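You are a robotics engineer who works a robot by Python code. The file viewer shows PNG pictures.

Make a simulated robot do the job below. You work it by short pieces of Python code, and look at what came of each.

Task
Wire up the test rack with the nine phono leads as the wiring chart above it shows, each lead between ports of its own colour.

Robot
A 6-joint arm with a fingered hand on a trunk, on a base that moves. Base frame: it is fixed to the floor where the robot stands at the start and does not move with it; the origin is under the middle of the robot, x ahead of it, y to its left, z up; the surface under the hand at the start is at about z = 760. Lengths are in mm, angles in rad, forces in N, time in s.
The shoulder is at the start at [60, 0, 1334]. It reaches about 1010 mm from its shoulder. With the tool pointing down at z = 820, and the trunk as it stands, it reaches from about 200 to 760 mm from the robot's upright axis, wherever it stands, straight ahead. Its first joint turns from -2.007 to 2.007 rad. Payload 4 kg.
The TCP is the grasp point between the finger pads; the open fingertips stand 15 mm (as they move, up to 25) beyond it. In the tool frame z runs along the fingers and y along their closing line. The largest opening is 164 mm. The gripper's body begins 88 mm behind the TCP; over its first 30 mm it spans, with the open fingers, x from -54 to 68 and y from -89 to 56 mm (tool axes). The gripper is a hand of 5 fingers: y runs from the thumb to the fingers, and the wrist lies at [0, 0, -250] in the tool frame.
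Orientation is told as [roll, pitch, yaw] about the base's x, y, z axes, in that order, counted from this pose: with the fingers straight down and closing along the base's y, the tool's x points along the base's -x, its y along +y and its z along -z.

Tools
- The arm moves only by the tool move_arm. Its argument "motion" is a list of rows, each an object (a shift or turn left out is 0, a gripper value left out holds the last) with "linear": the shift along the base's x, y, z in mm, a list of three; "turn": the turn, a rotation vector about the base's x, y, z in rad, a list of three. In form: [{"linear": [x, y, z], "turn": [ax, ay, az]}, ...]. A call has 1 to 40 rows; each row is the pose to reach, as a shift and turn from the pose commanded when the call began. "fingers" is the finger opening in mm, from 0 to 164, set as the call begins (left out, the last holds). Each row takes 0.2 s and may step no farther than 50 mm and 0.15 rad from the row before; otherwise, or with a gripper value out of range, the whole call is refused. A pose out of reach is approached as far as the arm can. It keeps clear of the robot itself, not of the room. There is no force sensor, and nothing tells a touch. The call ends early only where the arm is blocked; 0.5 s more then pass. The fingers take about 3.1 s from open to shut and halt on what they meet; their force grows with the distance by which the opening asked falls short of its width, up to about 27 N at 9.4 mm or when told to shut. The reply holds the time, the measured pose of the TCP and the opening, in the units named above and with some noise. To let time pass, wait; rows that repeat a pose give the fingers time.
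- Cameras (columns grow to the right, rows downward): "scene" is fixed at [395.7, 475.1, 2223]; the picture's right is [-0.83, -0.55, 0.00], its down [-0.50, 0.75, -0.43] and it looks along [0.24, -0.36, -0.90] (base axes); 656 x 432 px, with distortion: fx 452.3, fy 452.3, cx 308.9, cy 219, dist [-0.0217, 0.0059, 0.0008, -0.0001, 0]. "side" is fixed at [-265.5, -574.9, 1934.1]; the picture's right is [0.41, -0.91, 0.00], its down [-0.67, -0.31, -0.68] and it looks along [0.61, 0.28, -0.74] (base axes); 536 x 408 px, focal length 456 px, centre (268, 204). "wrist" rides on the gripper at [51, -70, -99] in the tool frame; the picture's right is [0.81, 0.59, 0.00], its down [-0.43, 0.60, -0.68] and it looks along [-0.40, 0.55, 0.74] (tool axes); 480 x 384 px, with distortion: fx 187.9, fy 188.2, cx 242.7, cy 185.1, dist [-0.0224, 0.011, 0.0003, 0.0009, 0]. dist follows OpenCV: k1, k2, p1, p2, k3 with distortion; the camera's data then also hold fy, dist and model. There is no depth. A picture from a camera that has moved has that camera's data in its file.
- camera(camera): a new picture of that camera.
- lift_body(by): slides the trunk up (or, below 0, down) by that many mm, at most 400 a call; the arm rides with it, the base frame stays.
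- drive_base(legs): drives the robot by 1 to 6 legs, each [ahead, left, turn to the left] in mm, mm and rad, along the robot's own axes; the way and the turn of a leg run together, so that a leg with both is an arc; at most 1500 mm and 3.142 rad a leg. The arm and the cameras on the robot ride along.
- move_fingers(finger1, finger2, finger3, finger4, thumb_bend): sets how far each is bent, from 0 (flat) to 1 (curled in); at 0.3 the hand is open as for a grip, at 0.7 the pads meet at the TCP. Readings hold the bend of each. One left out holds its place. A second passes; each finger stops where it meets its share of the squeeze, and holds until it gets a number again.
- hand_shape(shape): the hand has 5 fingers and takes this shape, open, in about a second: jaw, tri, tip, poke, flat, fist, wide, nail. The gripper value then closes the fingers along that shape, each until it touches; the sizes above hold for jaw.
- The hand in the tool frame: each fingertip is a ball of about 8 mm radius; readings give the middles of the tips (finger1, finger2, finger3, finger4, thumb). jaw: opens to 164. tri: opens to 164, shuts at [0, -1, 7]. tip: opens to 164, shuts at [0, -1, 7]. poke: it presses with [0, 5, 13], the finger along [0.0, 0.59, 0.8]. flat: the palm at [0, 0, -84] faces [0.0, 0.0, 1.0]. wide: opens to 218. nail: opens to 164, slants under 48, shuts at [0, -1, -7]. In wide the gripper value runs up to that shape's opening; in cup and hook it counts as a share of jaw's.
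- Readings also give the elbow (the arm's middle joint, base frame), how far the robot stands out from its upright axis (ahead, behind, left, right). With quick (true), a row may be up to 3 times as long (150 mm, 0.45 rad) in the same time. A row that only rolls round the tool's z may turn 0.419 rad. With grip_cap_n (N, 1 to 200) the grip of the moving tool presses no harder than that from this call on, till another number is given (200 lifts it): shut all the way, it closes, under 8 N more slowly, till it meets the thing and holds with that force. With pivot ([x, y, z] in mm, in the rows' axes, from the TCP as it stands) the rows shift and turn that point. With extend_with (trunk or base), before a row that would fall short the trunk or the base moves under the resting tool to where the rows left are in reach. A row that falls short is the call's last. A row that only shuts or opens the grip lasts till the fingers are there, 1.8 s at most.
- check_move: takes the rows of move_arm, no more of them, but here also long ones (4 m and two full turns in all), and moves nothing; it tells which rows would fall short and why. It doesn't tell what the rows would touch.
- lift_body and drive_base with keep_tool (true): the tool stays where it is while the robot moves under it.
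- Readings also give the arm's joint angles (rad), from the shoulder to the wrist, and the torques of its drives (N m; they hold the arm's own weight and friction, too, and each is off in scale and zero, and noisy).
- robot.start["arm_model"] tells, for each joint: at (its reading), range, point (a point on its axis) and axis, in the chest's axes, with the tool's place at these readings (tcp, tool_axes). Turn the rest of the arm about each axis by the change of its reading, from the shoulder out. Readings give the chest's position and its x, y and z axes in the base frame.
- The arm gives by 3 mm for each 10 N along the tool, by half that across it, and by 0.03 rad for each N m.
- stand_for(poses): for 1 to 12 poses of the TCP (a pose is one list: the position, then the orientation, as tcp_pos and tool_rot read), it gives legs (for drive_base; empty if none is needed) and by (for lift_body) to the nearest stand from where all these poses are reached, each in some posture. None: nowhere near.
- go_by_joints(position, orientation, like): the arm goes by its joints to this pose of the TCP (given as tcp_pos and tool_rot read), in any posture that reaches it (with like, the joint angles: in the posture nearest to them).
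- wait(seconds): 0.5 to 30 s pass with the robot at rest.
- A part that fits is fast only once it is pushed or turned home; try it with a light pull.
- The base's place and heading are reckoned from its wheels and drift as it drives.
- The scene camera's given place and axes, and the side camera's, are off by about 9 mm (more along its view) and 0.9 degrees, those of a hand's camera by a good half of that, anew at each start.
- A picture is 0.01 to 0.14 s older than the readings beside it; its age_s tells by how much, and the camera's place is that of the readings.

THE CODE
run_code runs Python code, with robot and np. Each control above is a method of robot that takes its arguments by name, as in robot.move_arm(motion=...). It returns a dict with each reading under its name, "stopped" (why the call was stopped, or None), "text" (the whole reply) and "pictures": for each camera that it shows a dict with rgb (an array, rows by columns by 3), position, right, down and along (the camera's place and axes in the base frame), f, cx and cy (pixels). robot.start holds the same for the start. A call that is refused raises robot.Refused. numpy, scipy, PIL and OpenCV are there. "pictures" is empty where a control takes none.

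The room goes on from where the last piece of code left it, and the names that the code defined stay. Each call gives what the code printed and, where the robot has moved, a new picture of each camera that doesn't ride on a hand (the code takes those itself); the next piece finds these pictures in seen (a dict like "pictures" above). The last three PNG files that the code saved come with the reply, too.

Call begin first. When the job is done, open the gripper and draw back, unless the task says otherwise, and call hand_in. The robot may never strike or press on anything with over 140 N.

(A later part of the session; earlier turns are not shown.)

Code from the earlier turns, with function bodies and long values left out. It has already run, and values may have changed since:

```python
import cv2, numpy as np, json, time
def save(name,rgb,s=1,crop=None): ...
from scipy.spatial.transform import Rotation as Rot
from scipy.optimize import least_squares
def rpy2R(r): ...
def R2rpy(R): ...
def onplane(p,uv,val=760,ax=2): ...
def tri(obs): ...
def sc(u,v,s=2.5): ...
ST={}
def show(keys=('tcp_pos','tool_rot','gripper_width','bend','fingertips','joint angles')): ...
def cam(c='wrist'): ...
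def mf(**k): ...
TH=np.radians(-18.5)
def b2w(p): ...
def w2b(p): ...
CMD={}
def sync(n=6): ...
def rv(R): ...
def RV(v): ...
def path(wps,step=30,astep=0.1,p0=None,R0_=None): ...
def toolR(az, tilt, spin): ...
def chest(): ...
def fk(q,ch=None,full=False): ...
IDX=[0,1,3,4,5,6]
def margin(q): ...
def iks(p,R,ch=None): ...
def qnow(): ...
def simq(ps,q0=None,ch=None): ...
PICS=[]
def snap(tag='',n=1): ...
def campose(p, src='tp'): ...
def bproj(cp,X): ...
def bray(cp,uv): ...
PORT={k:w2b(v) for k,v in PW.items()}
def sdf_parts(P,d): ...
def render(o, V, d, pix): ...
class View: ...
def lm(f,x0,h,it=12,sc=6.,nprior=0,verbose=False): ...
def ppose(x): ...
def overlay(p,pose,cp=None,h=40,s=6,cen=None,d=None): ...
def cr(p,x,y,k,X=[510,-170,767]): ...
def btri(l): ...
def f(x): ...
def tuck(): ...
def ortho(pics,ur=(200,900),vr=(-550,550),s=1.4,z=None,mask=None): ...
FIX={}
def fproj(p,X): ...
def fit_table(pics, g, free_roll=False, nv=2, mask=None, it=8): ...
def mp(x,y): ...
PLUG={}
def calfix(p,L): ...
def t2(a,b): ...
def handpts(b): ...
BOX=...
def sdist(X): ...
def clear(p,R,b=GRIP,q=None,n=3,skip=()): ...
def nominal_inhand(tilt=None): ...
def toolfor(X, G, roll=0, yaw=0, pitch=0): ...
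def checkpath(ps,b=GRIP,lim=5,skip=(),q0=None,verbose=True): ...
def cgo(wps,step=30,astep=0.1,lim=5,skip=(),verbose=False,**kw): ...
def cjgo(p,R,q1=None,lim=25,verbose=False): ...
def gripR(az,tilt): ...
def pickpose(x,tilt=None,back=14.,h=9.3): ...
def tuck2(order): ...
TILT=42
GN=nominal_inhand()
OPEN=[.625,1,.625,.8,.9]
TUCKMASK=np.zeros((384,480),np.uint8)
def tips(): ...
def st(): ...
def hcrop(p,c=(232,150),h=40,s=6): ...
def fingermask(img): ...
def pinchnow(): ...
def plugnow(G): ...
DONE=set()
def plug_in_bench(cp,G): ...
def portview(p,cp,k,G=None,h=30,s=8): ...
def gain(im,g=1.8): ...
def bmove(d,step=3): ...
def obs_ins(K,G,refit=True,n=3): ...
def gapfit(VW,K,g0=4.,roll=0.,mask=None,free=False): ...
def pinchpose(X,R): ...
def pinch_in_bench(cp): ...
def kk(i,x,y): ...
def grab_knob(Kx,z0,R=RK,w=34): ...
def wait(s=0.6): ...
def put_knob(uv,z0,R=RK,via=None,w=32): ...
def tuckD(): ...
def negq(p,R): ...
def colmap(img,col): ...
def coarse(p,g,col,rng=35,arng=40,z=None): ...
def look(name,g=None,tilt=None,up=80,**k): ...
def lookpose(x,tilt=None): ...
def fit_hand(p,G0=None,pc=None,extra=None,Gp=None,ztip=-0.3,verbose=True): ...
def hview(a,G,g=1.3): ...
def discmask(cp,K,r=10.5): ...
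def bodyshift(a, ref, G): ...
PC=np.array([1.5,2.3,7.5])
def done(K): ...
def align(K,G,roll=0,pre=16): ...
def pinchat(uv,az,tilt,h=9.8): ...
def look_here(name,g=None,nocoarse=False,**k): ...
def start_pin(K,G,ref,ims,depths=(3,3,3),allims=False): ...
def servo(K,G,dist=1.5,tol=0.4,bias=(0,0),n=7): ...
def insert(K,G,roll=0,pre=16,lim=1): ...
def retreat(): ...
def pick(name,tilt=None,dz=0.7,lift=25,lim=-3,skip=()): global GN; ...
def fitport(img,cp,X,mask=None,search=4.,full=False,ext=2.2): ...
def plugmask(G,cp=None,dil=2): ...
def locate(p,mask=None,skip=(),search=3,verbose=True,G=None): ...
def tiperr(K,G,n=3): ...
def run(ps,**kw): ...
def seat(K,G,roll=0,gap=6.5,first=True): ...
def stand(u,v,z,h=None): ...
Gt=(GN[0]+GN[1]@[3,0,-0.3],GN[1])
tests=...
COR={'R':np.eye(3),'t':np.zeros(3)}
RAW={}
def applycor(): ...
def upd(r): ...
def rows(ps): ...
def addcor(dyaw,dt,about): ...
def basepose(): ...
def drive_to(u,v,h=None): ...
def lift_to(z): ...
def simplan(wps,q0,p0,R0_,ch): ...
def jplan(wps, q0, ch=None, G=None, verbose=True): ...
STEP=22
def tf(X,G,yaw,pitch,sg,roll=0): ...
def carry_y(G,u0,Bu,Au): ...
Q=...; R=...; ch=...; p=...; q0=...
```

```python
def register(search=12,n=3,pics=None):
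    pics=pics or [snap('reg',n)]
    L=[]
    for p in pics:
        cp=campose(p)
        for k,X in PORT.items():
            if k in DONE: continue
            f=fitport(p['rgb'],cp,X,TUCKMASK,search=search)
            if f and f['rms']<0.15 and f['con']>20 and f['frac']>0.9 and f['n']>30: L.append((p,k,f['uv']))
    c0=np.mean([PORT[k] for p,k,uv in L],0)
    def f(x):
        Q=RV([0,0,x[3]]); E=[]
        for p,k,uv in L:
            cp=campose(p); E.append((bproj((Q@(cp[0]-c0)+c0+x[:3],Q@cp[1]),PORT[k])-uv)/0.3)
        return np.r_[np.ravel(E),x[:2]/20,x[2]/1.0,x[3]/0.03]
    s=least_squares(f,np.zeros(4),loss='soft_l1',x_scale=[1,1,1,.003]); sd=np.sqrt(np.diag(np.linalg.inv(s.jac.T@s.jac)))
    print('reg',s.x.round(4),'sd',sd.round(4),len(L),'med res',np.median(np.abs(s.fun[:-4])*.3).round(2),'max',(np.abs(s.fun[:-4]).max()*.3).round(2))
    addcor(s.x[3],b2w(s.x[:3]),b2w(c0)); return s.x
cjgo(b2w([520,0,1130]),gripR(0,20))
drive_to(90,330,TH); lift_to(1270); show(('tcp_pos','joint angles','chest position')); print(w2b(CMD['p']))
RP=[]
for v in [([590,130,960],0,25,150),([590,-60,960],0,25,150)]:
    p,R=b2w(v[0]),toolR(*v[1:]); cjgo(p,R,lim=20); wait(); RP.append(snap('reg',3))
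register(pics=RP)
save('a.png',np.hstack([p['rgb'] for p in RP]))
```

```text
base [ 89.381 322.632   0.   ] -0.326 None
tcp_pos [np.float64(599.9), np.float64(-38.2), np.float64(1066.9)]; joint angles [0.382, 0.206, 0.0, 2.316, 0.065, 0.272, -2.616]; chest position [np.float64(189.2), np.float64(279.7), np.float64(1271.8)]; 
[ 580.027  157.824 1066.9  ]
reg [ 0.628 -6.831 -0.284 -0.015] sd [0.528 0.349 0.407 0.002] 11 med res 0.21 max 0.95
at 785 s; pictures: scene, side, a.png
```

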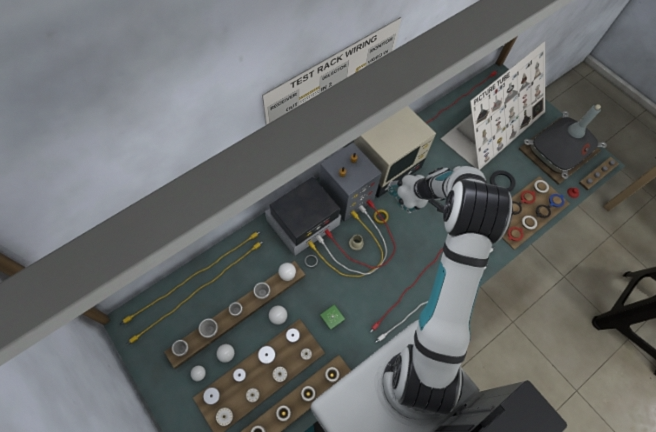

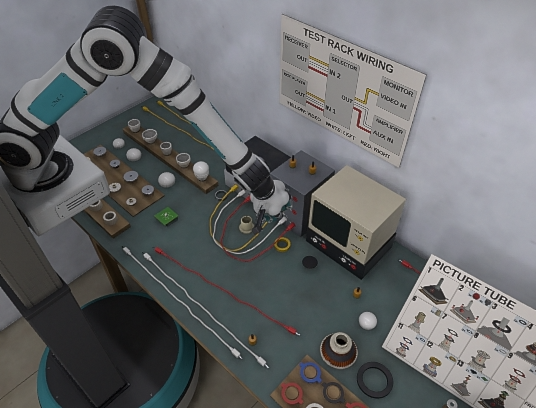

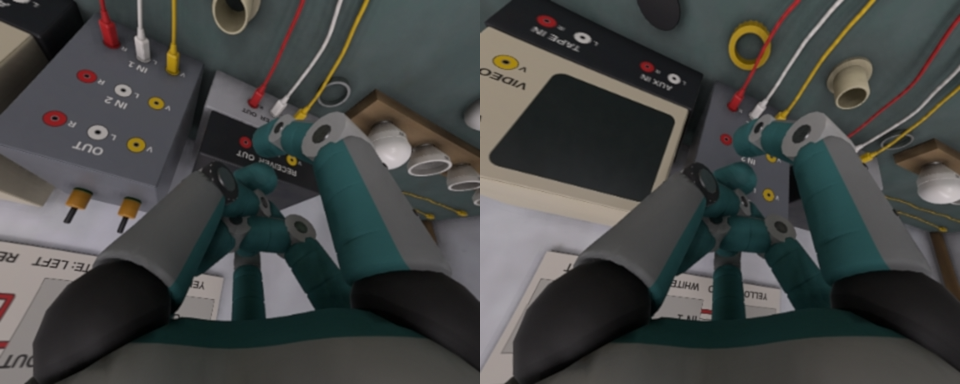

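```python
def jrun(wps,lim=15,verbose=False,skip=()):
    ps,Q=jplan(wps,qnow(),verbose=verbose); w=min([clear(p,R,ST['bend'],q,1,skip)[0] for (p,R),q in zip(ps,Q)]); m=min(margin(q) for q in Q)
    if w[0]<lim or m<0.04: raise RuntimeError('jrun %s %s'%(w,m))
    ps[-1]=(np.array(wps[-1][0]),wps[-1][1])
    if not run(ps): raise RuntimeError('move failed')
    if np.abs(qnow()-Q[-1]).max()>0.3: print('OTHER POSTURE',qnow(),Q[-1])
print(qnow())
p,R=lookpose(PLUG['y3b'])
jrun([tf([640,100,1080],Gt,-20,25,1),tf([740,400,1050],Gt,-60,10,1),(p+[0,0,80],R,1)],verbose=True)
cgo([(p,R)],lim=10); wait()
save('b.png',look_here('y3b'),1.2); print(clear(*pickpose(PLUG['y3b']),OPEN),qnow())
```

```text
[ 0.859  0.724  0.     1.862 -2.217 -0.417  0.405]
   [ 629.  104. 1098.] [ 0.44  0.29  2.07  0.06  0.48 -2.66] m 0.34 elbow [ 280.  264. 1598.]
   [ 732.  414. 1064.] [-0.39  0.62  1.74 -0.77  0.86 -0.55] m 0.56 elbow [ 375.  413. 1535.]
   [788. 430. 904.] [-0.42  1.3   0.99 -0.73  1.25 -0.21] m 0.17 elbow [ 476.  465. 1327.]
y3b [791.324 363.144  -1.516] -86.9 was [792.   357.    -1.51] 3.6 1
[(-0.2, 'table', 17), (29.0, 'wall', 41), (39.2, 'cups', 118)] [-0.422  1.492  0.     0.838 -0.735  1.216 -0.182]
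at 809 s; pictures: scene, side, b.png
```

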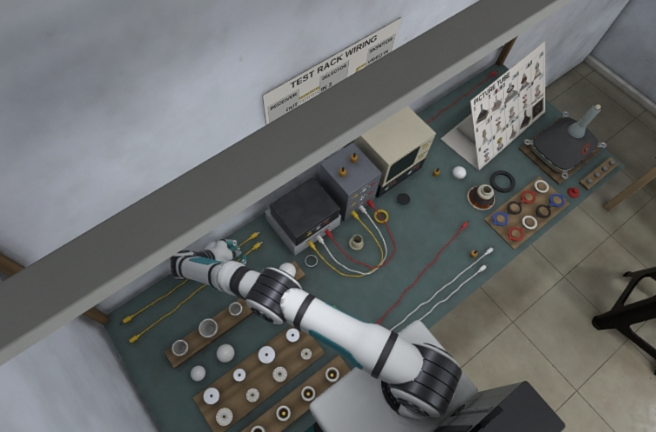

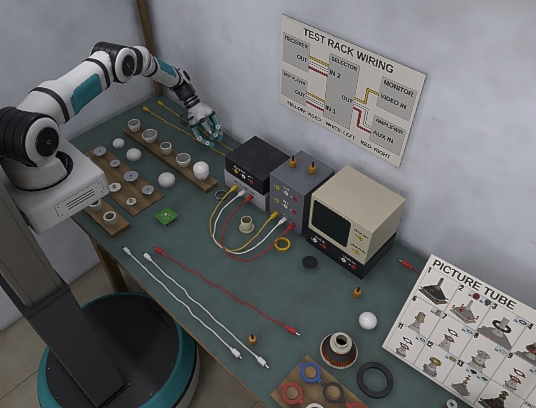

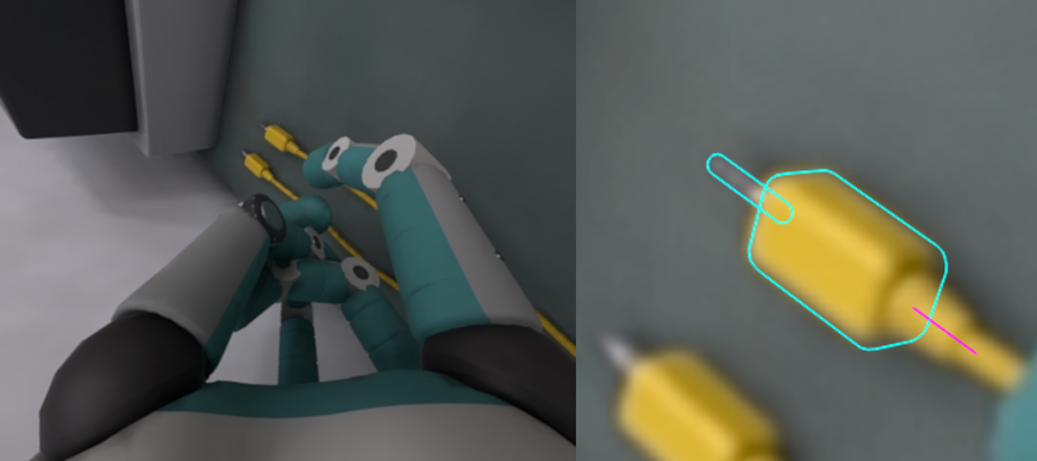

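```python
a=PICS[-1]; x,rms,im=fit_table([a],np.array([829,351,-1.57]),mask=TUCKMASK*0); print('y2b',x,rms); PLUG['y2b']=x
G,im=pick('y3b',lift=40)
def carry_y(G,u0,Bu,Au):
    w1=[tf([u0-8,400,900],G,-78,0,1),tf([775,450,1100],G,-55,0,1),tf([780,480,1300],G,-20,-10,1),tf([790,450,1430],G,0,-10,1)]
    w2=[tf([720,300,1430],G,-5,-5,1),tf([640,40,1420],G,-30,-3,1),tf([Bu+35,-290,1370],G,-52,-5,1)]
    return w1,w2
w1,w2=carry_y(G,792,490,405); STEP=16
jrun(w1,lim=12); wait(3); st(); b=snap('h',3); G=fit_hand(b,G)
save('a.png',np.hstack([im,hview(b,G)]))
```

```text
y2b [828.319 349.419  -1.573] 3.647993228623814
tips down [[769.3, 364.7, 768.5], [811.8, 366.2, 770.1]]
bend [0.67, 1.0, 0.68, 0.82, 0.97] f1,f3 [11.8, -5.4, 8.1] [-8.4, 9.0, 7.9] err [-1.9 -1.9 -1.2] [-2.  0. -4.]
inhand: pinch at [-14.12   0.26   3.39] rpy [-0.4  2.7  2.1] tip [16.45  0.39 -1.19] px [226.38 141.43] rms 5.2
bend [0.67, 1.0, 0.68, 0.82, 0.96] f1,f3 [11.8, -5.4, 8.1] [-8.4, 9.0, 7.9] err [-1.8  1.3  0.9] [ 2. -1. -0.]
inhand: pinch at [-14.81  -0.09   4.92] rpy [ 3.  -4.4  2.2] tip [17.6   1.06  0.92] px [223.2 141.9] rms 3.6
at 832 s; pictures: scene, side, c.png, a.png
```

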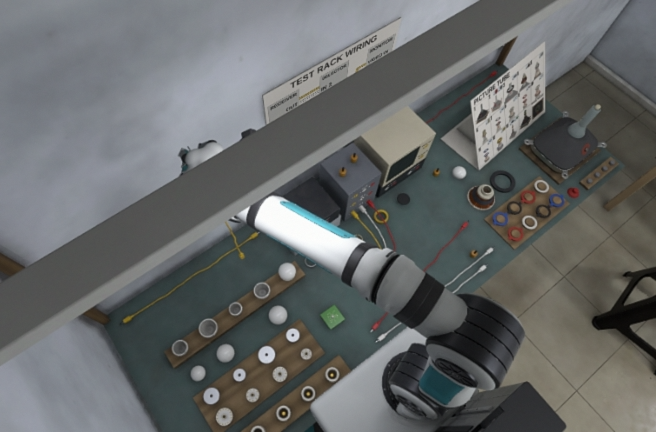

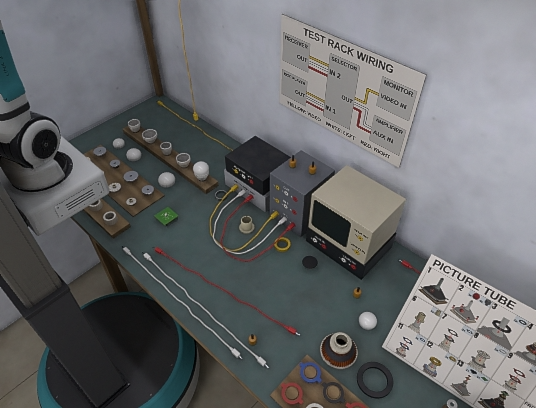

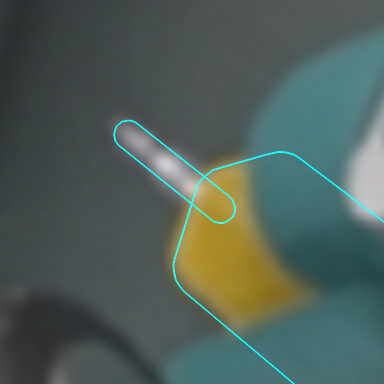

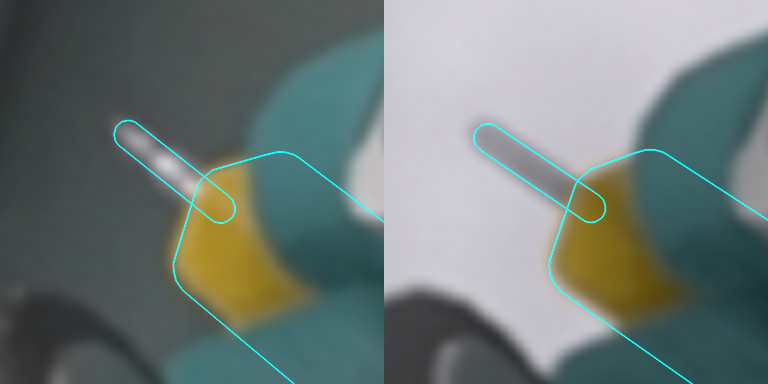

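```python
def hang(a,b):
    X,e=tri([(FIX['scene'],a),(FIX['side'],b)]); return w2b(X).round(0),np.abs(e).max()
Bh=hang((241,256),(195,118)); print(Bh,plugnow(G))
assert Bh[0][2]>915
jrun(w2,lim=12,verbose=True); wait(3); print(plugnow(G))
```

```text
(array([717., 443., 952.]), np.float64(0.7)) (array([ 791.101,  450.624, 1430.588]), array([  3.339, -17.216,  -0.053]))
   [ 701.  302. 1439.] [-0.01 -0.24  1.97 -0.15  0.56 -2.3 ] m 0.07 elbow [ 106.  326. 1623.]
   [ 624.   50. 1430.] [ 0.51 -0.24  1.97 -0.04  0.58 -2.45] m 0.08 elbow [ 115.  348. 1623.]
   [ 514. -275. 1379.] [ 1.05  0.21  1.63  0.24  0.45 -2.8 ] m 0.21 elbow [ 207.  229. 1609.]
(array([ 526.199, -290.521, 1370.489]), array([  3.334, -12.216, -52.052]))
at 849 s; pictures: scene, side
```

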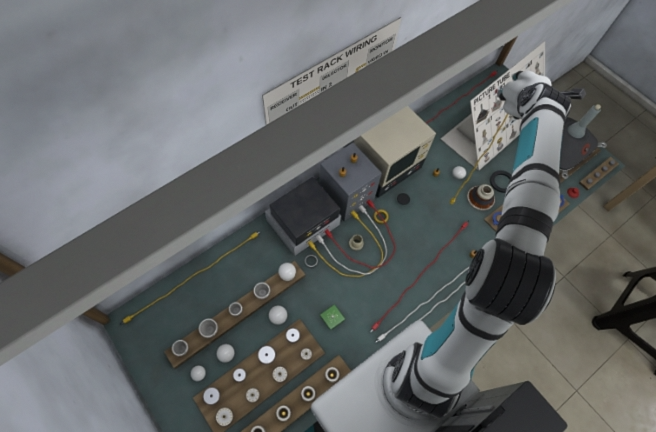

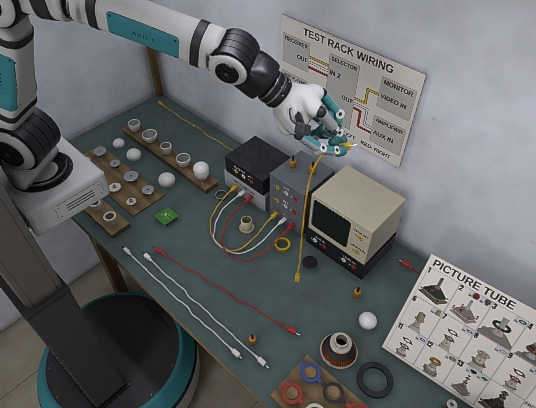

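```python
print(hang((454,201),(297,278)))
def lay_wps(G,B0,ang=100):
    d=np.array([np.cos(np.radians(ang)),np.sin(np.radians(ang))]); W=[]
    for s,z,hd,pt,sg in [(0,1290,-52,-5,1),(15,1255,-52,-3,1),(80,1200,-50,0,1),(190,1090,-45,-5,-1),(300,975,10,0,-1),(398,870,60,0,-1)]:
        xy=np.array(B0)+d*s+66*np.array([np.cos(np.radians(hd)),np.sin(np.radians(hd))]); W.append(tf([*xy,z],G,hd,pt,sg))
    W.append(tf([*(np.array(B0)+d*522),800],G,ang-5,0,-1)); return W
W=lay_wps(G,(490,-285))
jrun(W[:3],verbose=True); wait(1); s1=cam('side')['rgb']
jrun(W[3:],lim=12,verbose=True); wait(1); st()
save('a.png',s1[120:400,150:420],2)
```

```text
(array([ 480., -226.,  907.]), np.float64(0.1))
   [ 520. -322. 1301.] [ 1.06  0.42  1.48  0.09  0.5  -2.72] m 0.28 elbow [ 239.  168. 1577.]
   [ 517. -307. 1267.] [ 1.05  0.42  1.55  0.08  0.46 -2.7 ] m 0.30 elbow [ 240.  169. 1577.]
   [ 508. -243. 1213.] [ 1.01  0.33  1.79  0.08  0.36 -2.71] m 0.30 elbow [ 232.  195. 1591.]
   [ 491. -131. 1101.] [ 0.94  0.29  2.25 -0.33 -0.16 -2.32] m 0.31 elbow [ 233.  212. 1597.]
   [485.  20. 988.] [ 1.04  0.51  2.33 -1.54 -0.58 -2.09] m 0.23 elbow [ 255.  146. 1560.]
   [444. 149. 883.] [ 0.97  0.83  2.22 -2.02 -0.69 -2.47] m 0.34 elbow [ 313.   87. 1480.]
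   [400. 211. 813.] [ 0.82  1.04  2.1  -2.38 -0.66 -2.6 ] m 0.40 elbow [ 372.   85. 1415.]
bend [0.67, 1.0, 0.68, 0.82, 0.95] f1,f3 [11.8, -5.4, 8.1] [-8.4, 9.0, 7.9] err [ 0.3 -1.4  1.5] [-2.  4. -7.]
at 866 s; pictures: scene, side, a.png
```

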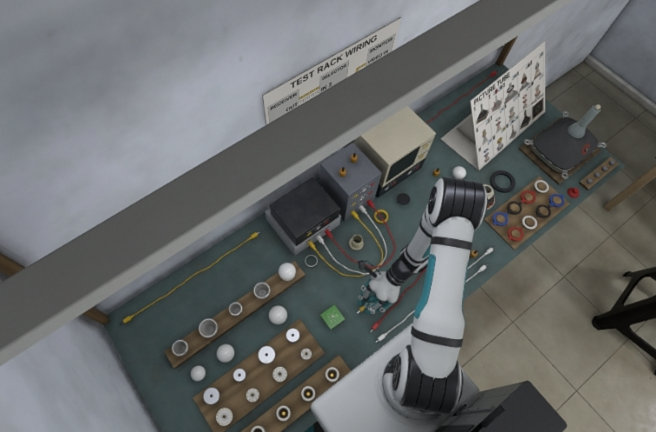

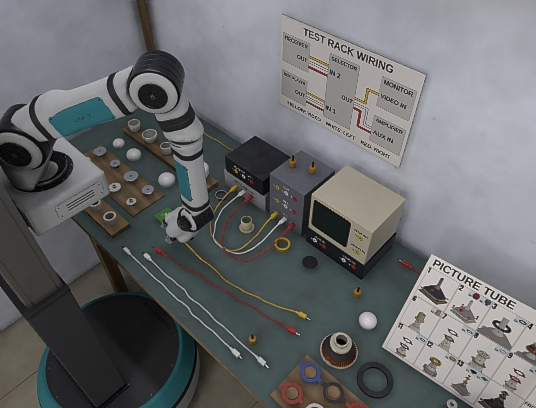

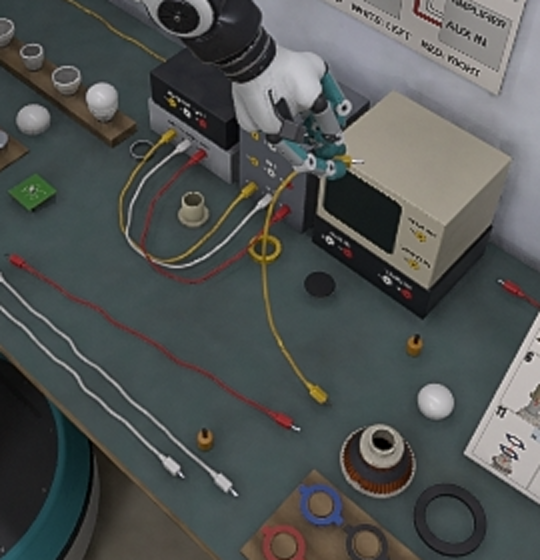

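```python
def putdown(x,name):
    p,R=pickpose(np.array(x)); cgo([(p+[0,0,20],R)],lim=3,step=10); cgo([(p+[0,0,2.5],R)],lim=-1,step=5); wait()
    mf(finger1=.66,finger3=.66); mf(finger1=.63,finger3=.63); cgo([(p+[0,0,30],R)],lim=-1,step=8); PLUG[name]=np.array(x,float)
putdown([402,215,np.radians(98)],'y3a'); PLUG['y3b']=np.array([490,-255,np.radians(-80)])
cgo([(CMD['p']+[0,0,80],None)])
x=PLUG['y2b']; c=x[:2]-19*np.array([np.cos(x[2]),np.sin(x[2])])
for az in (-65,-55,-45): print(az,clear(*pinchat(c,az,38),[.635,1,.635,.8,.9]),[q[IDX].round(2) for q in iks(*pinchat(c,az,38))])
STEP=25
g=np.array([*x[:2],np.radians(-60)]); p,R=lookpose(g)
jrun([tf([520,100,1000],Gt,10,0,-1),tf([640,150,1080],Gt,-20,25,1),tf([760,400,1050],Gt,-50,10,1),(p+[0,0,80],R,1)],verbose=True)
cgo([(p,R)],lim=10); wait()
save('b.png',look_here('y2b'),1.2)
```

```text
-65 [(0.9, 'table', 17), (11.9, 'wall', 41), (53.4, 'ballcup', 118)] [array([-0.31,  1.47,  1.01, -0.97,  0.83, -0.35]), array([-0.31,  1.47,  1.01,  2.17, -0.83,  2.8 ])]
-55 [(0.9, 'table', 17), (21.2, 'wall', 59), (50.6, 'ballcup', 118)] [array([-0.3 ,  1.4 ,  1.16, -1.14,  0.7 , -0.32]), array([-0.3 ,  1.4 ,  1.16,  2.  , -0.7 ,  2.82])]
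-45 [(0.9, 'table', 17), (23.7, 'wall', 59), (51.4, 'recv', 118)] [array([-0.28,  1.35,  1.28, -1.35,  0.58, -0.26]), array([-0.28,  1.35,  1.28,  1.79, -0.58,  2.88])]
   [ 502.   97. 1011.] [ 0.94  0.41  2.48 -1.42 -0.66 -2.14] m 0.09 elbow [ 257.  180. 1579.]
   [ 629.  154. 1098.] [ 0.33  0.25  2.13 -0.    0.46 -2.5 ] m 0.43 elbow [ 272.  282. 1604.]
   [ 750.  412. 1064.] [-0.37  0.61  1.76 -0.82  0.75 -0.67] m 0.66 elbow [ 374.  406. 1539.]
   [792. 413. 904.] [-0.41  1.11  1.41 -1.07  0.86 -0.24] m 0.55 elbow [ 461.  454. 1395.]
y2b [828.173 348.131  -1.571] -90.0 was [828.319 349.419  -1.573] 3.2 1
at 889 s; pictures: scene, side, b.png
```

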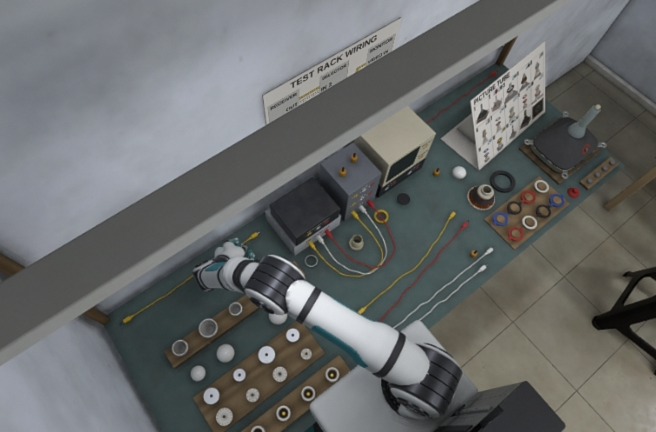

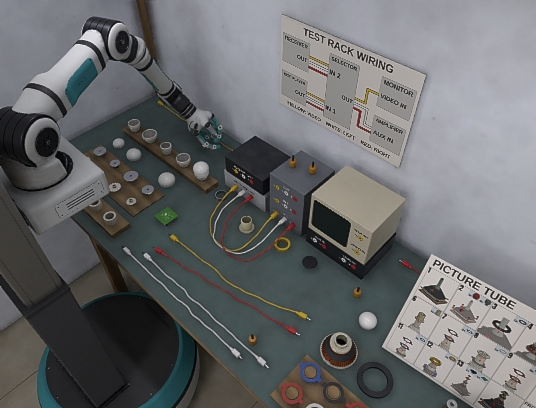

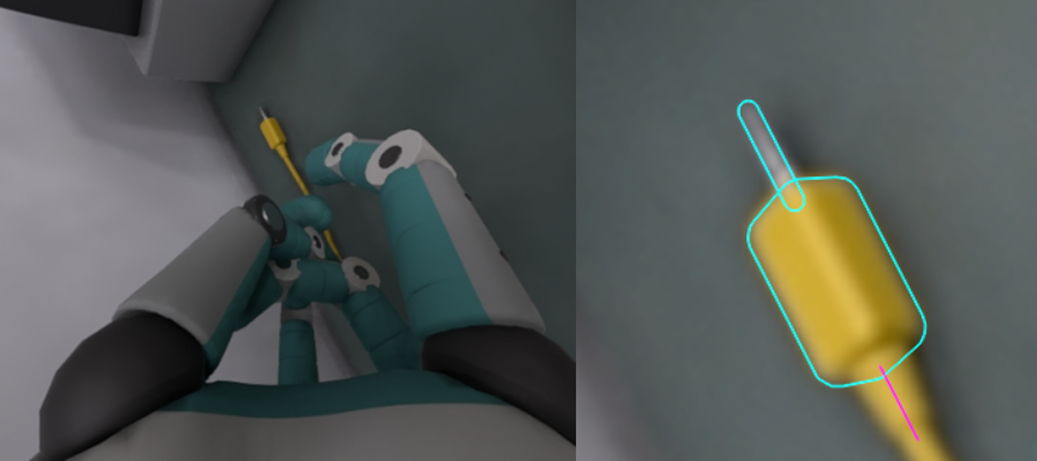

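```python
def skewpick(x,daz,tilt=42,lift=40,h=10.):
    e=np.array([np.cos(x[2]),np.sin(x[2])]); p,R=pinchat(x[:2]-1.5*e,np.degrees(x[2])+daz,tilt,h=h); p=p+b2w([0.5,0.7,0]); print(clear(p,R,OPEN))
    mf(finger1=.625,finger3=.625)
    cgo([(p+[0,0,25],R)],step=20,lim=3); cgo([(p,R)],step=7,lim=-3); wait(); print('tips',tips().round(1).tolist())
    for b in (.655,.675,.73): mf(finger1=b,finger3=b)
    st(); a=snap('g',2); cgo([(p+[0,0,lift],R)],step=8,lim=-3); wait(); st(); b=snap('h',2)
    return np.hstack([hcrop(a,s=5),hcrop(b,s=5)])
im=skewpick(PLUG['y2b'],22); save('a.png',im)
F=np.array(ST['fingertips']); assert 21<np.linalg.norm(F[0]-F[2])<29
```

```text
[(0.5, 'table', 17), (8.5, 'wall', 41), (49.1, 'ballcup', 118)]
tips [[806.0, 342.8, 769.0], [848.5, 360.7, 768.9]]
bend [0.67, 1.0, 0.67, 0.82, 0.96] f1,f3 [11.9, -3.6, 8.1] [-8.1, 9.9, 9.8] err [-0.7 -0.9  0.4] [-3.  5. -0.]
bend [0.67, 1.0, 0.67, 0.82, 0.96] f1,f3 [11.9, -3.6, 8.1] [-8.1, 9.9, 9.8] err [-2.4  0.2 -1.2] [-3.  5. -0.]
at 898 s; pictures: scene, side, a.png
```

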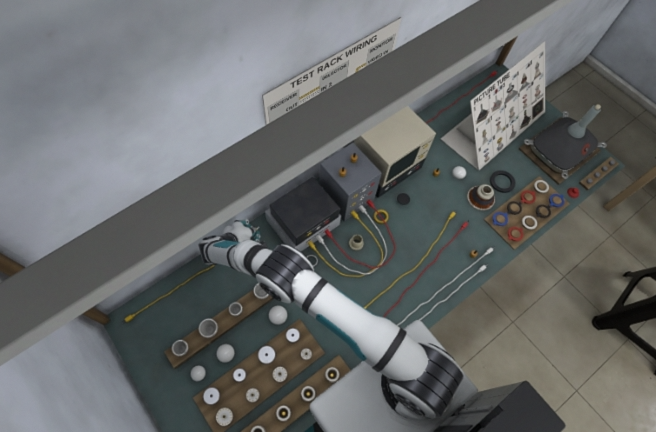

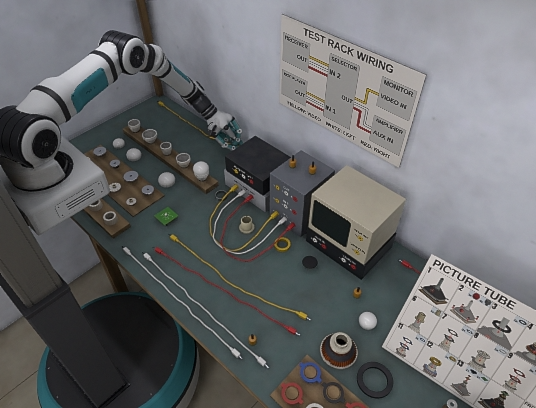

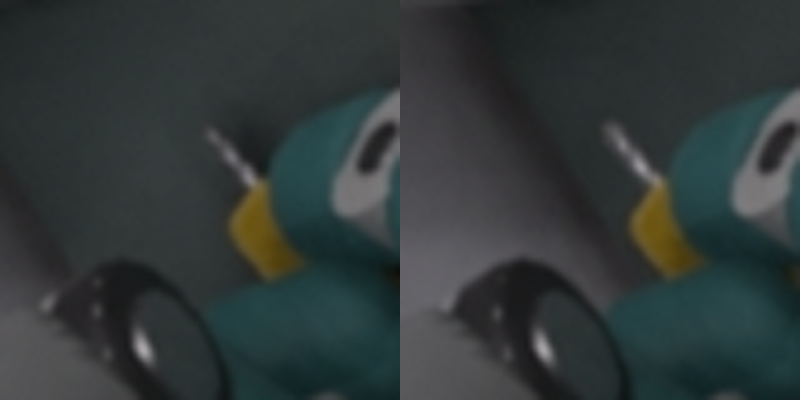

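```python
G=Gt; STEP=16
w1,w2=carry_y(G,815,440,350); w1[0]=tf([812,400,900],G,-65,0,1)
jrun(w1,lim=8); wait(3); st()
def findblob(p,X,col,r=14):
    uv=fproj(p,X); m=colmap(p['rgb'],col) if col!='w' else None; m=cv2.GaussianBlur(m,(0,0),1.5); x,y=int(uv[0]),int(uv[1]); s=m[y-r:y+r,x-r:x+r]; i,j=np.unravel_index(s.argmax(),s.shape); return np.array([x-r+j,y-r+i],float)
s_,d_=cam('scene'),cam('side'); Bh=hang(findblob(s_,[717,460,952],'y'),findblob(d_,[717,460,952],'y')); print(Bh)
assert Bh[0][2]>915 and Bh[1]<3
jrun(w2,lim=12); wait(3); print(plugnow(G))
```

```text
bend [0.67, 1.0, 0.67, 0.82, 0.97] f1,f3 [11.9, -3.6, 8.1] [-8.1, 9.9, 9.8] err [-1.9 -1.1  0.2] [ 2. -2. -5.]
(array([717., 460., 955.]), np.float64(0.4))
Traceback (most recent call last):
  File "code76", line 9, in <module>
    jrun(w2,lim=12); wait(3); print(plugnow(G))
    ~~~~^^^^^^^^^^^
  File "code70", line 4, in jrun
    if w[0]<lim or m<0.04: raise RuntimeError('jrun %s %s'%(w,m))
                           ^^^^^^^^^^^^^^^^^^^^^^^^^^^^^^^^^^^^^^
RuntimeError: jrun (13.5, 'beam', 124) -0.0021986266597395776
at 913 s; pictures: scene, side
```

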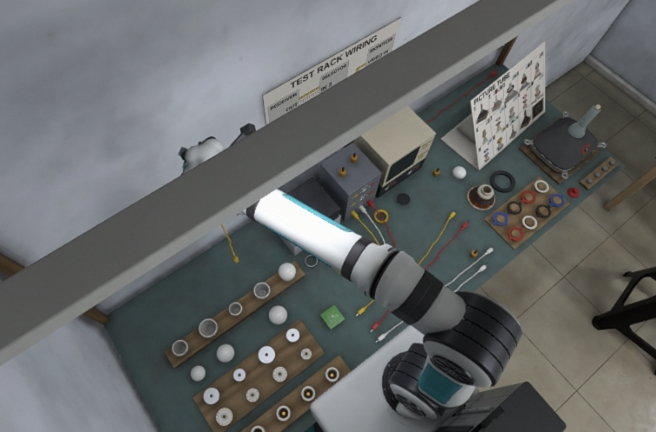

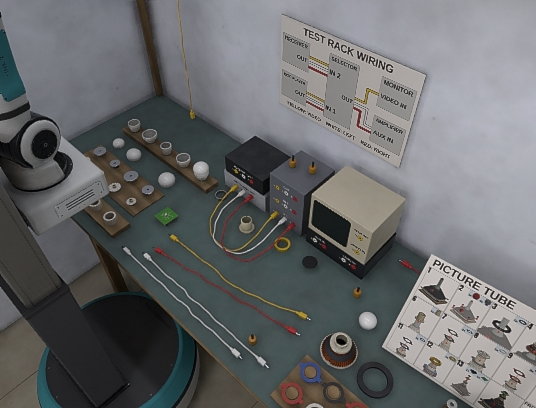

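```python
w2=[tf([728,300,1410],G,-5,0,1),tf([648,40,1400],G,-30,0,1),tf([485,-250,1360],G,-55,0,1)]
jrun(w2,lim=12,verbose=True); wait(3); print(plugnow(G))
s_,d_=cam('scene'),cam('side'); X=plugnow(G)[0]+[-42,60,-470]; print(hang(findblob(s_,X,'y',10),findblob(d_,X,'y',10)))
def lay_wps(G,B0,ang=100,end=522):
    d=np.array([np.cos(np.radians(ang)),np.sin(np.radians(ang))]); W=[]
    for s,z,hd,pt,sg in [(0,1290,-55,0,1),(15,1255,-55,0,1),(80,1200,-52,2,1),(190,1090,-45,-5,-1),(300,975,15,0,-1),(398,870,65,0,-1)]:
        xy=np.array(B0)+d*s+66*np.array([np.cos(np.radians(hd)),np.sin(np.radians(hd))]); W.append(tf([*xy,z],G,hd,pt,sg))
    W.append(tf([*(np.array(B0)+d*end),800],G,ang+10,0,-1)); return W
W=lay_wps(G,(441,-235)); ps,Q=jplan(W,qnow())
```

```text
[ 710.  302. 1421.] [ 0.01 -0.15  1.87 -0.06  0.7  -2.42] m 0.16 elbow [ 138.  327. 1626.]
   [ 632.   49. 1411.] [ 0.51 -0.16  1.9   0.    0.67 -2.52] m 0.15 elbow [ 137.  336. 1626.]
   [ 475. -235. 1371.] [ 1.07  0.12  1.7   0.15  0.6  -2.72] m 0.28 elbow [ 190.  257. 1618.]
(array([ 485., -250., 1360.]), array([  0.,   0., -55.]))
(array([ 451., -180.,  905.]), np.float64(0.2))
   [ 468. -274. 1301.] [ 1.12  0.24  1.72  0.25  0.47 -2.86] m 0.14 elbow [ 206.  214. 1606.]
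   [ 466. -259. 1266.] [ 1.11  0.24  1.82  0.3   0.37 -2.91] m 0.09 elbow [ 206.  216. 1606.]
   [ 457. -194. 1212.] [ 1.08  0.16  2.05  0.46  0.27 -3.1 ] m -0.10 elbow [ 198.  240. 1615.]
   [ 441.  -81. 1100.] [ 1.04  0.18  2.5  -0.54 -0.38 -2.19] m 0.07 elbow [ 203.  237. 1613.]
   [435.  73. 986.] [ 1.17  0.5   2.45 -1.66 -0.73 -2.23] m 0.12 elbow [ 231.  134. 1562.]
   [392. 200. 881.] [ 1.01  0.86  2.3  -2.14 -0.72 -2.54] m 0.26 elbow [ 306.   73. 1472.]
   [357. 262. 811.] [ 0.69  1.08  2.13 -2.58 -0.67 -2.57] m 0.28 elbow [ 406.  111. 1403.]
at 930 s; pictures: scene, side
```

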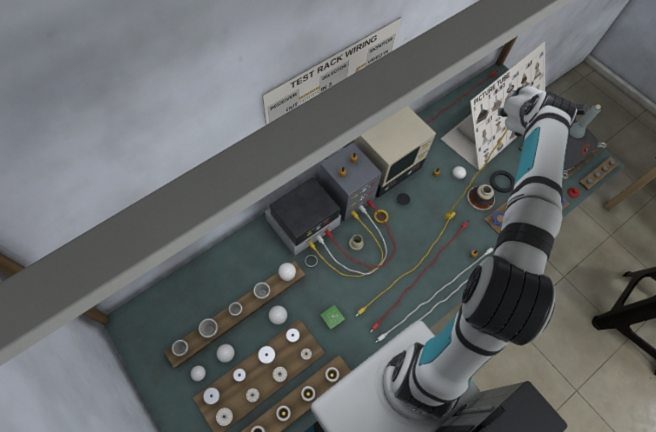

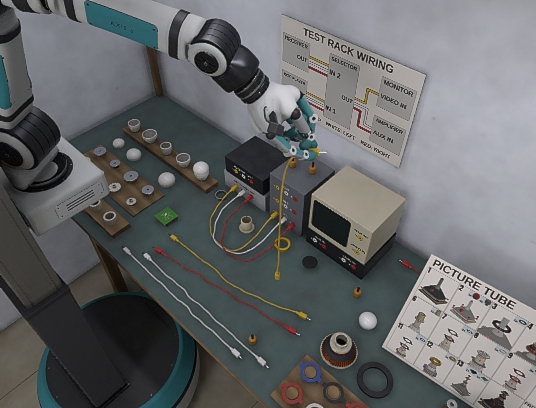

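```python
def lay_wps(G,B0,ang=100,end=522,sk=-10):
    d=np.array([np.cos(np.radians(ang)),np.sin(np.radians(ang))]); W=[]
    for s,z,hd,pt,sg in [(0,1280,-60,0,1),(15,1245,-60,0,1),(80,1190,-58,3,1),(190,1085,-48,3,-1),(300,970,15,0,-1),(398,868,65,0,-1)]:
        xy=np.array(B0)+d*s+72*np.array([np.cos(np.radians(hd+sk)),np.sin(np.radians(hd+sk))]); W.append(tf([*xy,z],G,hd,pt,sg))
    W.append(tf([*(np.array(B0)+d*end),800],G,ang+10,0,-1)); return W
W=lay_wps(G,(441,-235)); jrun(W,lim=10,verbose=True); wait(1); st()
putdown([352,270,np.radians(112)],'y2a'); cgo([(CMD['p']+[0,0,120],None)])
PLUG['y2b']=np.array([440,-205,np.radians(-80)])
save('b.png',ortho([cam('side')],ur=(221,720),vr=(-349,400),s=1.2))
```

```text
[ 457. -287. 1291.] [ 1.12  0.26  1.72  0.13  0.43 -2.7 ] m 0.30 elbow [ 209.  207. 1603.]
   [ 454. -272. 1256.] [ 1.11  0.26  1.82  0.15  0.34 -2.71] m 0.29 elbow [ 209.  209. 1604.]
   [ 445. -208. 1202.] [ 1.08  0.19  2.03  0.21  0.24 -2.77] m 0.23 elbow [ 202.  231. 1612.]
   [ 434.  -96. 1097.] [ 1.03  0.18  2.4  -0.89 -0.17 -1.79] m 0.17 elbow [ 204.  236. 1613.]
   [443.  62. 981.] [ 1.16  0.54  2.41 -1.66 -0.73 -2.22] m 0.16 elbow [ 236.  127. 1556.]
   [406. 199. 879.] [ 0.98  0.87  2.28 -2.12 -0.73 -2.52] m 0.29 elbow [ 315.   77. 1470.]
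   [357. 262. 811.] [ 0.69  1.08  2.13 -2.58 -0.67 -2.57] m 0.28 elbow [ 406.  111. 1403.]
bend [0.67, 1.0, 0.67, 0.82, 0.97] f1,f3 [11.9, -3.6, 8.1] [-7.9, 10.1, 8.5] err [-0.2 -1.   2.3] [-1.  2. -5.]
at 954 s; pictures: scene, side, b.png
```

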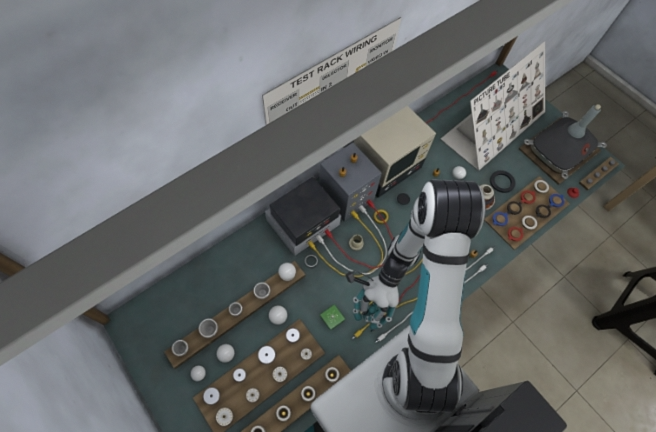

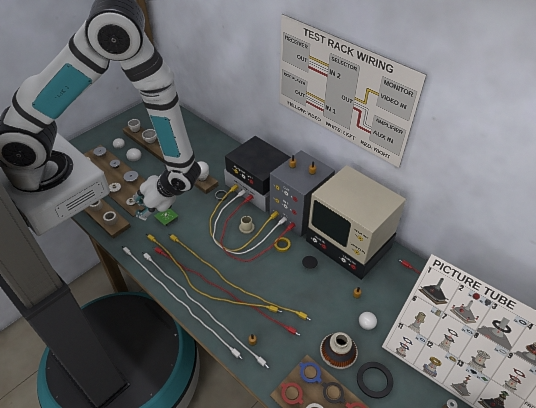

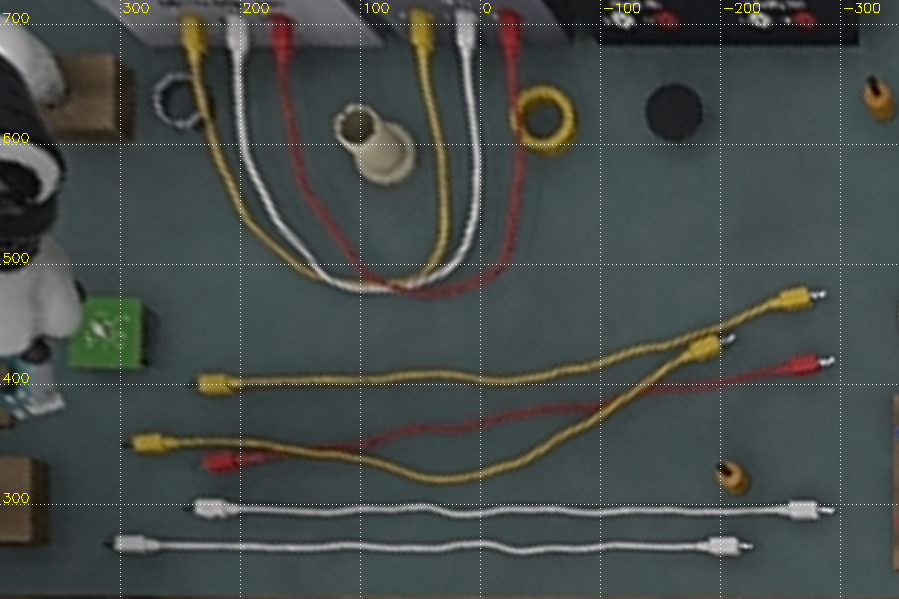

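```python
STEP=25
def look(name,g=None,tilt=None,up=80,sg=-1,**k):
    g=PLUG[name] if g is None else g
    p,R=lookpose(g,tilt); jrun([(p+[0,0,up],R,sg)],lim=15); cgo([(p,R)],lim=10); wait()
    im=look_here(name,g,**k); print(clear(*pickpose(PLUG[name],tilt),OPEN)); return im
HOME=(b2w([540,30,960]),gripR(0,TILT))
def retreat():
    cgo([(CMD['p']+b2w([-20,0,60]),None)],lim=0); jrun([(*HOME,-1)],lim=10)
jrun([(*HOME,-1)])
save('b.png',look('y3b',np.array([472,-262,np.radians(-81)])),1.2)
```

```text
y3b [ 470.663 -263.226   -1.378] -79.0 was [ 472.    -262.      -1.414] 3.3 1
[(-0.2, 'table', 17), (68.8, 'knob3', 5), (78.7, 'coil', 17)]
at 965 s; pictures: scene, side, b.png
```

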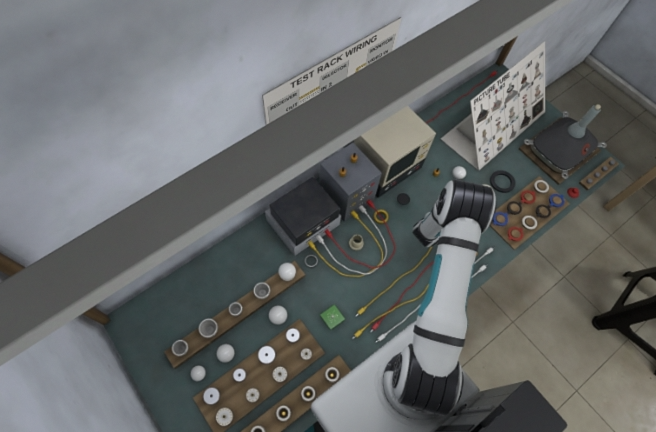

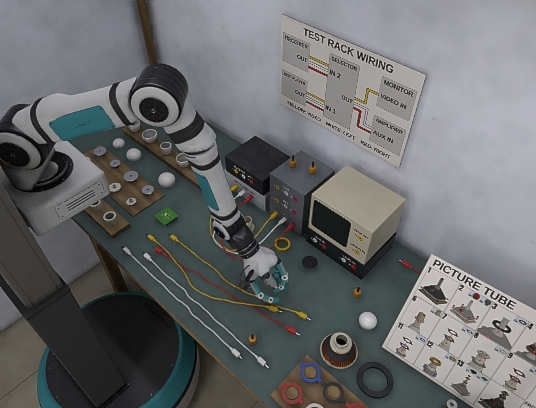

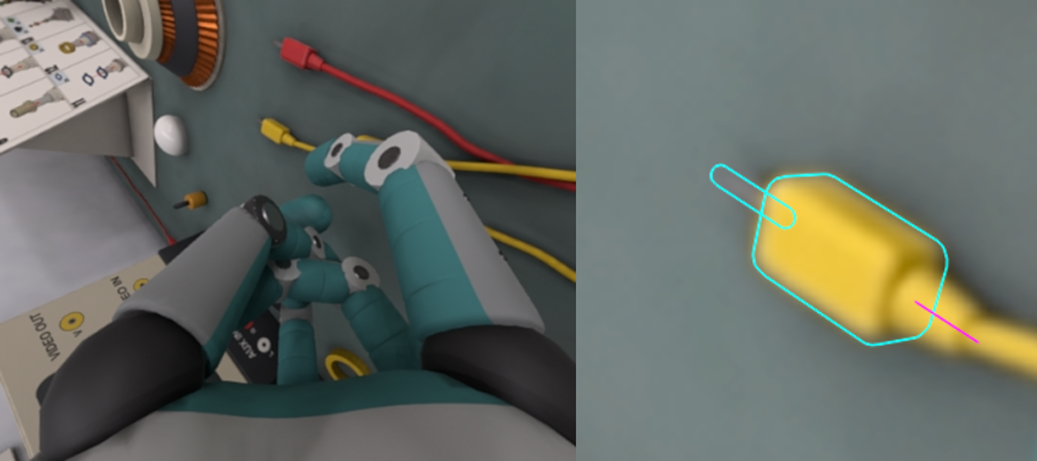

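```python
G,im=pick('y3b')
jrun([tf([500,-230,850],G,-62,0,-1),tf([555,-100,895],G,-28,0,-1),tf(PORT['i2V']+[-55,-3,35],G,0,0,-1)],lim=12)
insert('i2V',G,0); retreat()
save('b.png',look('y3a',np.array([400,240,np.radians(92)])),1.2)
```

```text
tips down [[448.6, -264.8, 770.0], [489.8, -256.4, 769.7]]
bend [0.68, 1.0, 0.68, 0.82, 0.96] f1,f3 [10.8, -6.2, 7.2] [-7.8, 7.8, 6.8] err [-1.4 -0.3  0.5] [-0. -1. -4.]
inhand: pinch at [-15.7   -0.04   4.91] rpy [-2.   0.7  5.2] tip [18.06  1.79 -0.43] px [223.79 142.03] rms 4.5
inhand: pinch at [-15.51   0.09   4.53] rpy [0.2 0.4 2.9] tip [18.36  0.89 -0.16] px [223.57 140.9 ] rms 5.4
servo 1 [-0.13  0.24  0.23]
tip [0.6 0.  0.2] sh [0. 0.] dep 0.6 dT 0.4 | tip [2.8 0.3 0.2] sh [ 1.   -0.25] dep 1.7 dT 0.2 | tip [ 5.1  0.4 -0. ] sh [1.75 0.5 ] dep 3.3 dT -1.0
tip [7.6 0.8 0.5] sh [2.25 0.25] dep 5.3 dT -0.6 | tip [8.8 0.5 0.7] sh [2.75 0.5 ] dep 6.0 dT -1.1
behind [-38.2   0.2   0.8] | [-36.3  -1.3   1.8] dT -2.0/-1.1 | [-34.7  -0.5   1.1] dT -2.6/-2.4 | [-33.   -2.9   2.2] dT -4.4/-1.6 | [-32.8  -3.    1.7] dT -5.7/-2.7 | [-22.5  -1.3   0.7] dT -0.1/0.7 | [-22.2  -0.5  -0.1] dT 1.0/1.0
gap -1.45 roll 24.9 pitch 0.0 yaw 0.0 rms 3.1
y3a [351.574 272.111   1.631] 93.5 was [400.    240.      1.606] 2.7 1
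[(-0.2, 'table', 17), (19.1, 'pcb', 11), (84.3, 'board3', 61)]
at 1018 s; pictures: scene, side, c.png, a.png, b.png
```

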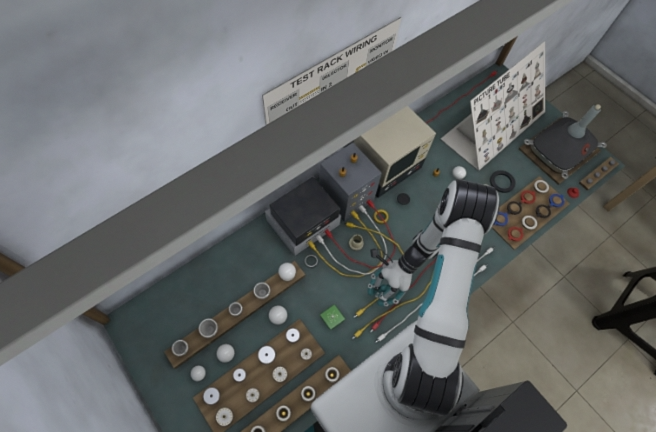

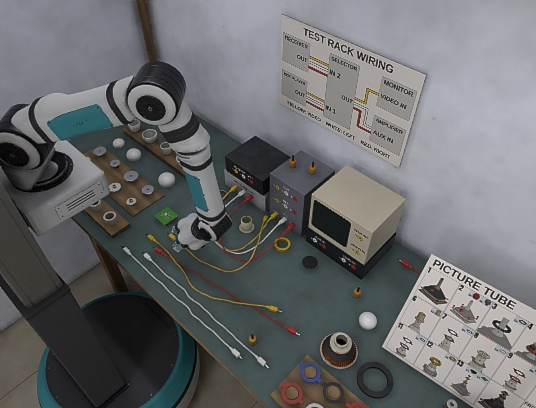

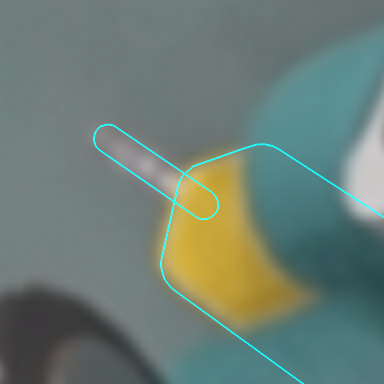

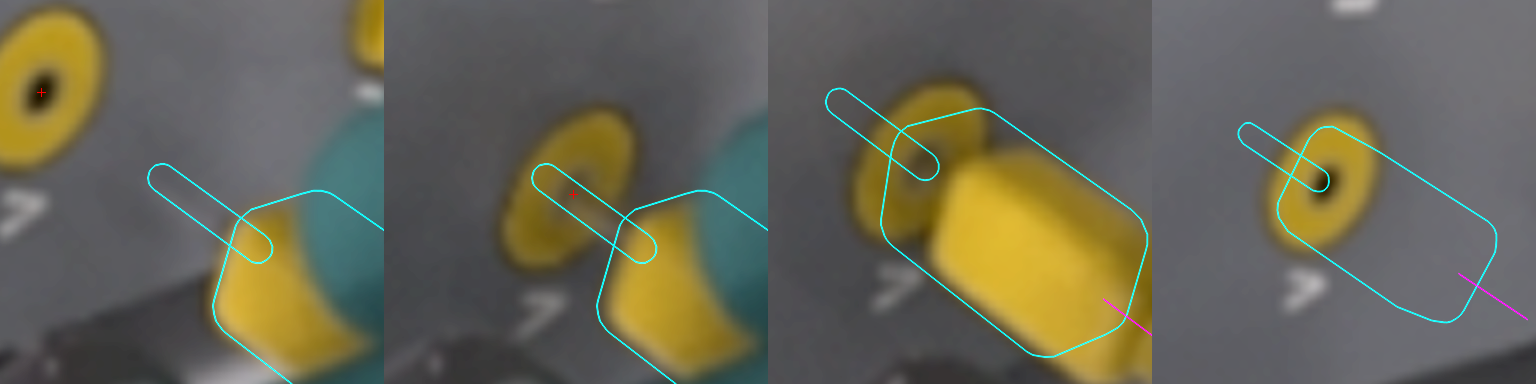

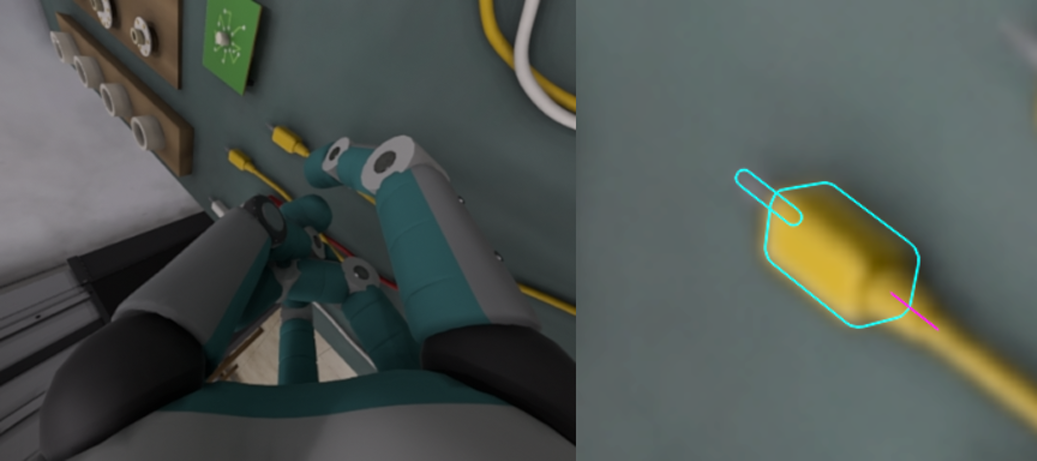

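```python
K='i2V'; DONE.discard(K); del BOX['p'+K],BOX['c'+K]
ims=[]
for a in [p for p in PICS if p['tag']=='push'][-7:-1]:
    cp=locate(a,skip=(K,),search=2,verbose=False); ims.append(gain(overlay(a,(PORT[K],np.eye(3)),cp,h=28,s=5),1.4)); print((plug_in_bench(cp,(PC,np.eye(3)))[0]-PORT[K]).round(1),(w2b(a['cmd'][0]+a['cmd'][1]@PC)-PORT[K]).round(1),a['st']['fingertips'][0],a['st']['fingertips'][2],a['st']['joint torques'])
save('a.png',np.hstack(ims))
jrun([(*HOME,-1)]); wait()
p,R=b2w([620,20,940]),toolR(0,15,170); cjgo(p,R,lim=20); wait(); a=snap('v',3); save('b.png',a['rgb'][:230],3)
save('c.png',np.hstack([cam('side')['rgb'][180:300,190:330]]),5)
```

```text
[-38.2   0.2   0.8] [-36.5  -0.6  -0.2] [19.5, -6.9, 6.9] [-11.6, 15.8, 7.4] [-0.62, -22.32, 0.91, -3.98, 0.08, -0.73, -0.1]
[-35.1  -0.3   0.7] [-32.5  -0.6  -0.2] [10.1, -4.1, 4.8] [-5.4, 7.6, 7.1] [-1.17, -23.42, 1.2, -5.92, 0.28, -1.15, -0.02]
[-32.7  -0.9   2. ] [-28.5  -0.6  -0.2] [11.4, -1.9, 6.7] [-6.5, 10.3, 6.8] [-2.42, -23.77, 1.1, -6.47, 0.29, -1.58, -0.03]
[-31.    0.4   1.5] [-25.5  -0.6  -0.2] [12.2, -5.4, 6.5] [-2.8, 7.3, 4.7] [-1.63, -25.27, 0.75, -8.28, 0.43, -2.0, -0.05]
[-30.5   0.2   1.4] [-23.5  -0.6  -0.2] [12.2, -5.4, 6.5] [-2.4, 8.0, 5.0] [-2.78, -25.47, 1.27, -9.6, 0.56, -2.38, -0.14]
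[-22.    0.2   1.6] [-21.5  -0.6  -0.2] [11.9, -6.8, 6.9] [-5.3, 11.0, 8.6] [0.62, -21.94, 1.78, -4.06, 0.26, -0.03, -0.07]
at 1027 s; pictures: scene, side, a.png, b.png, c.png
```

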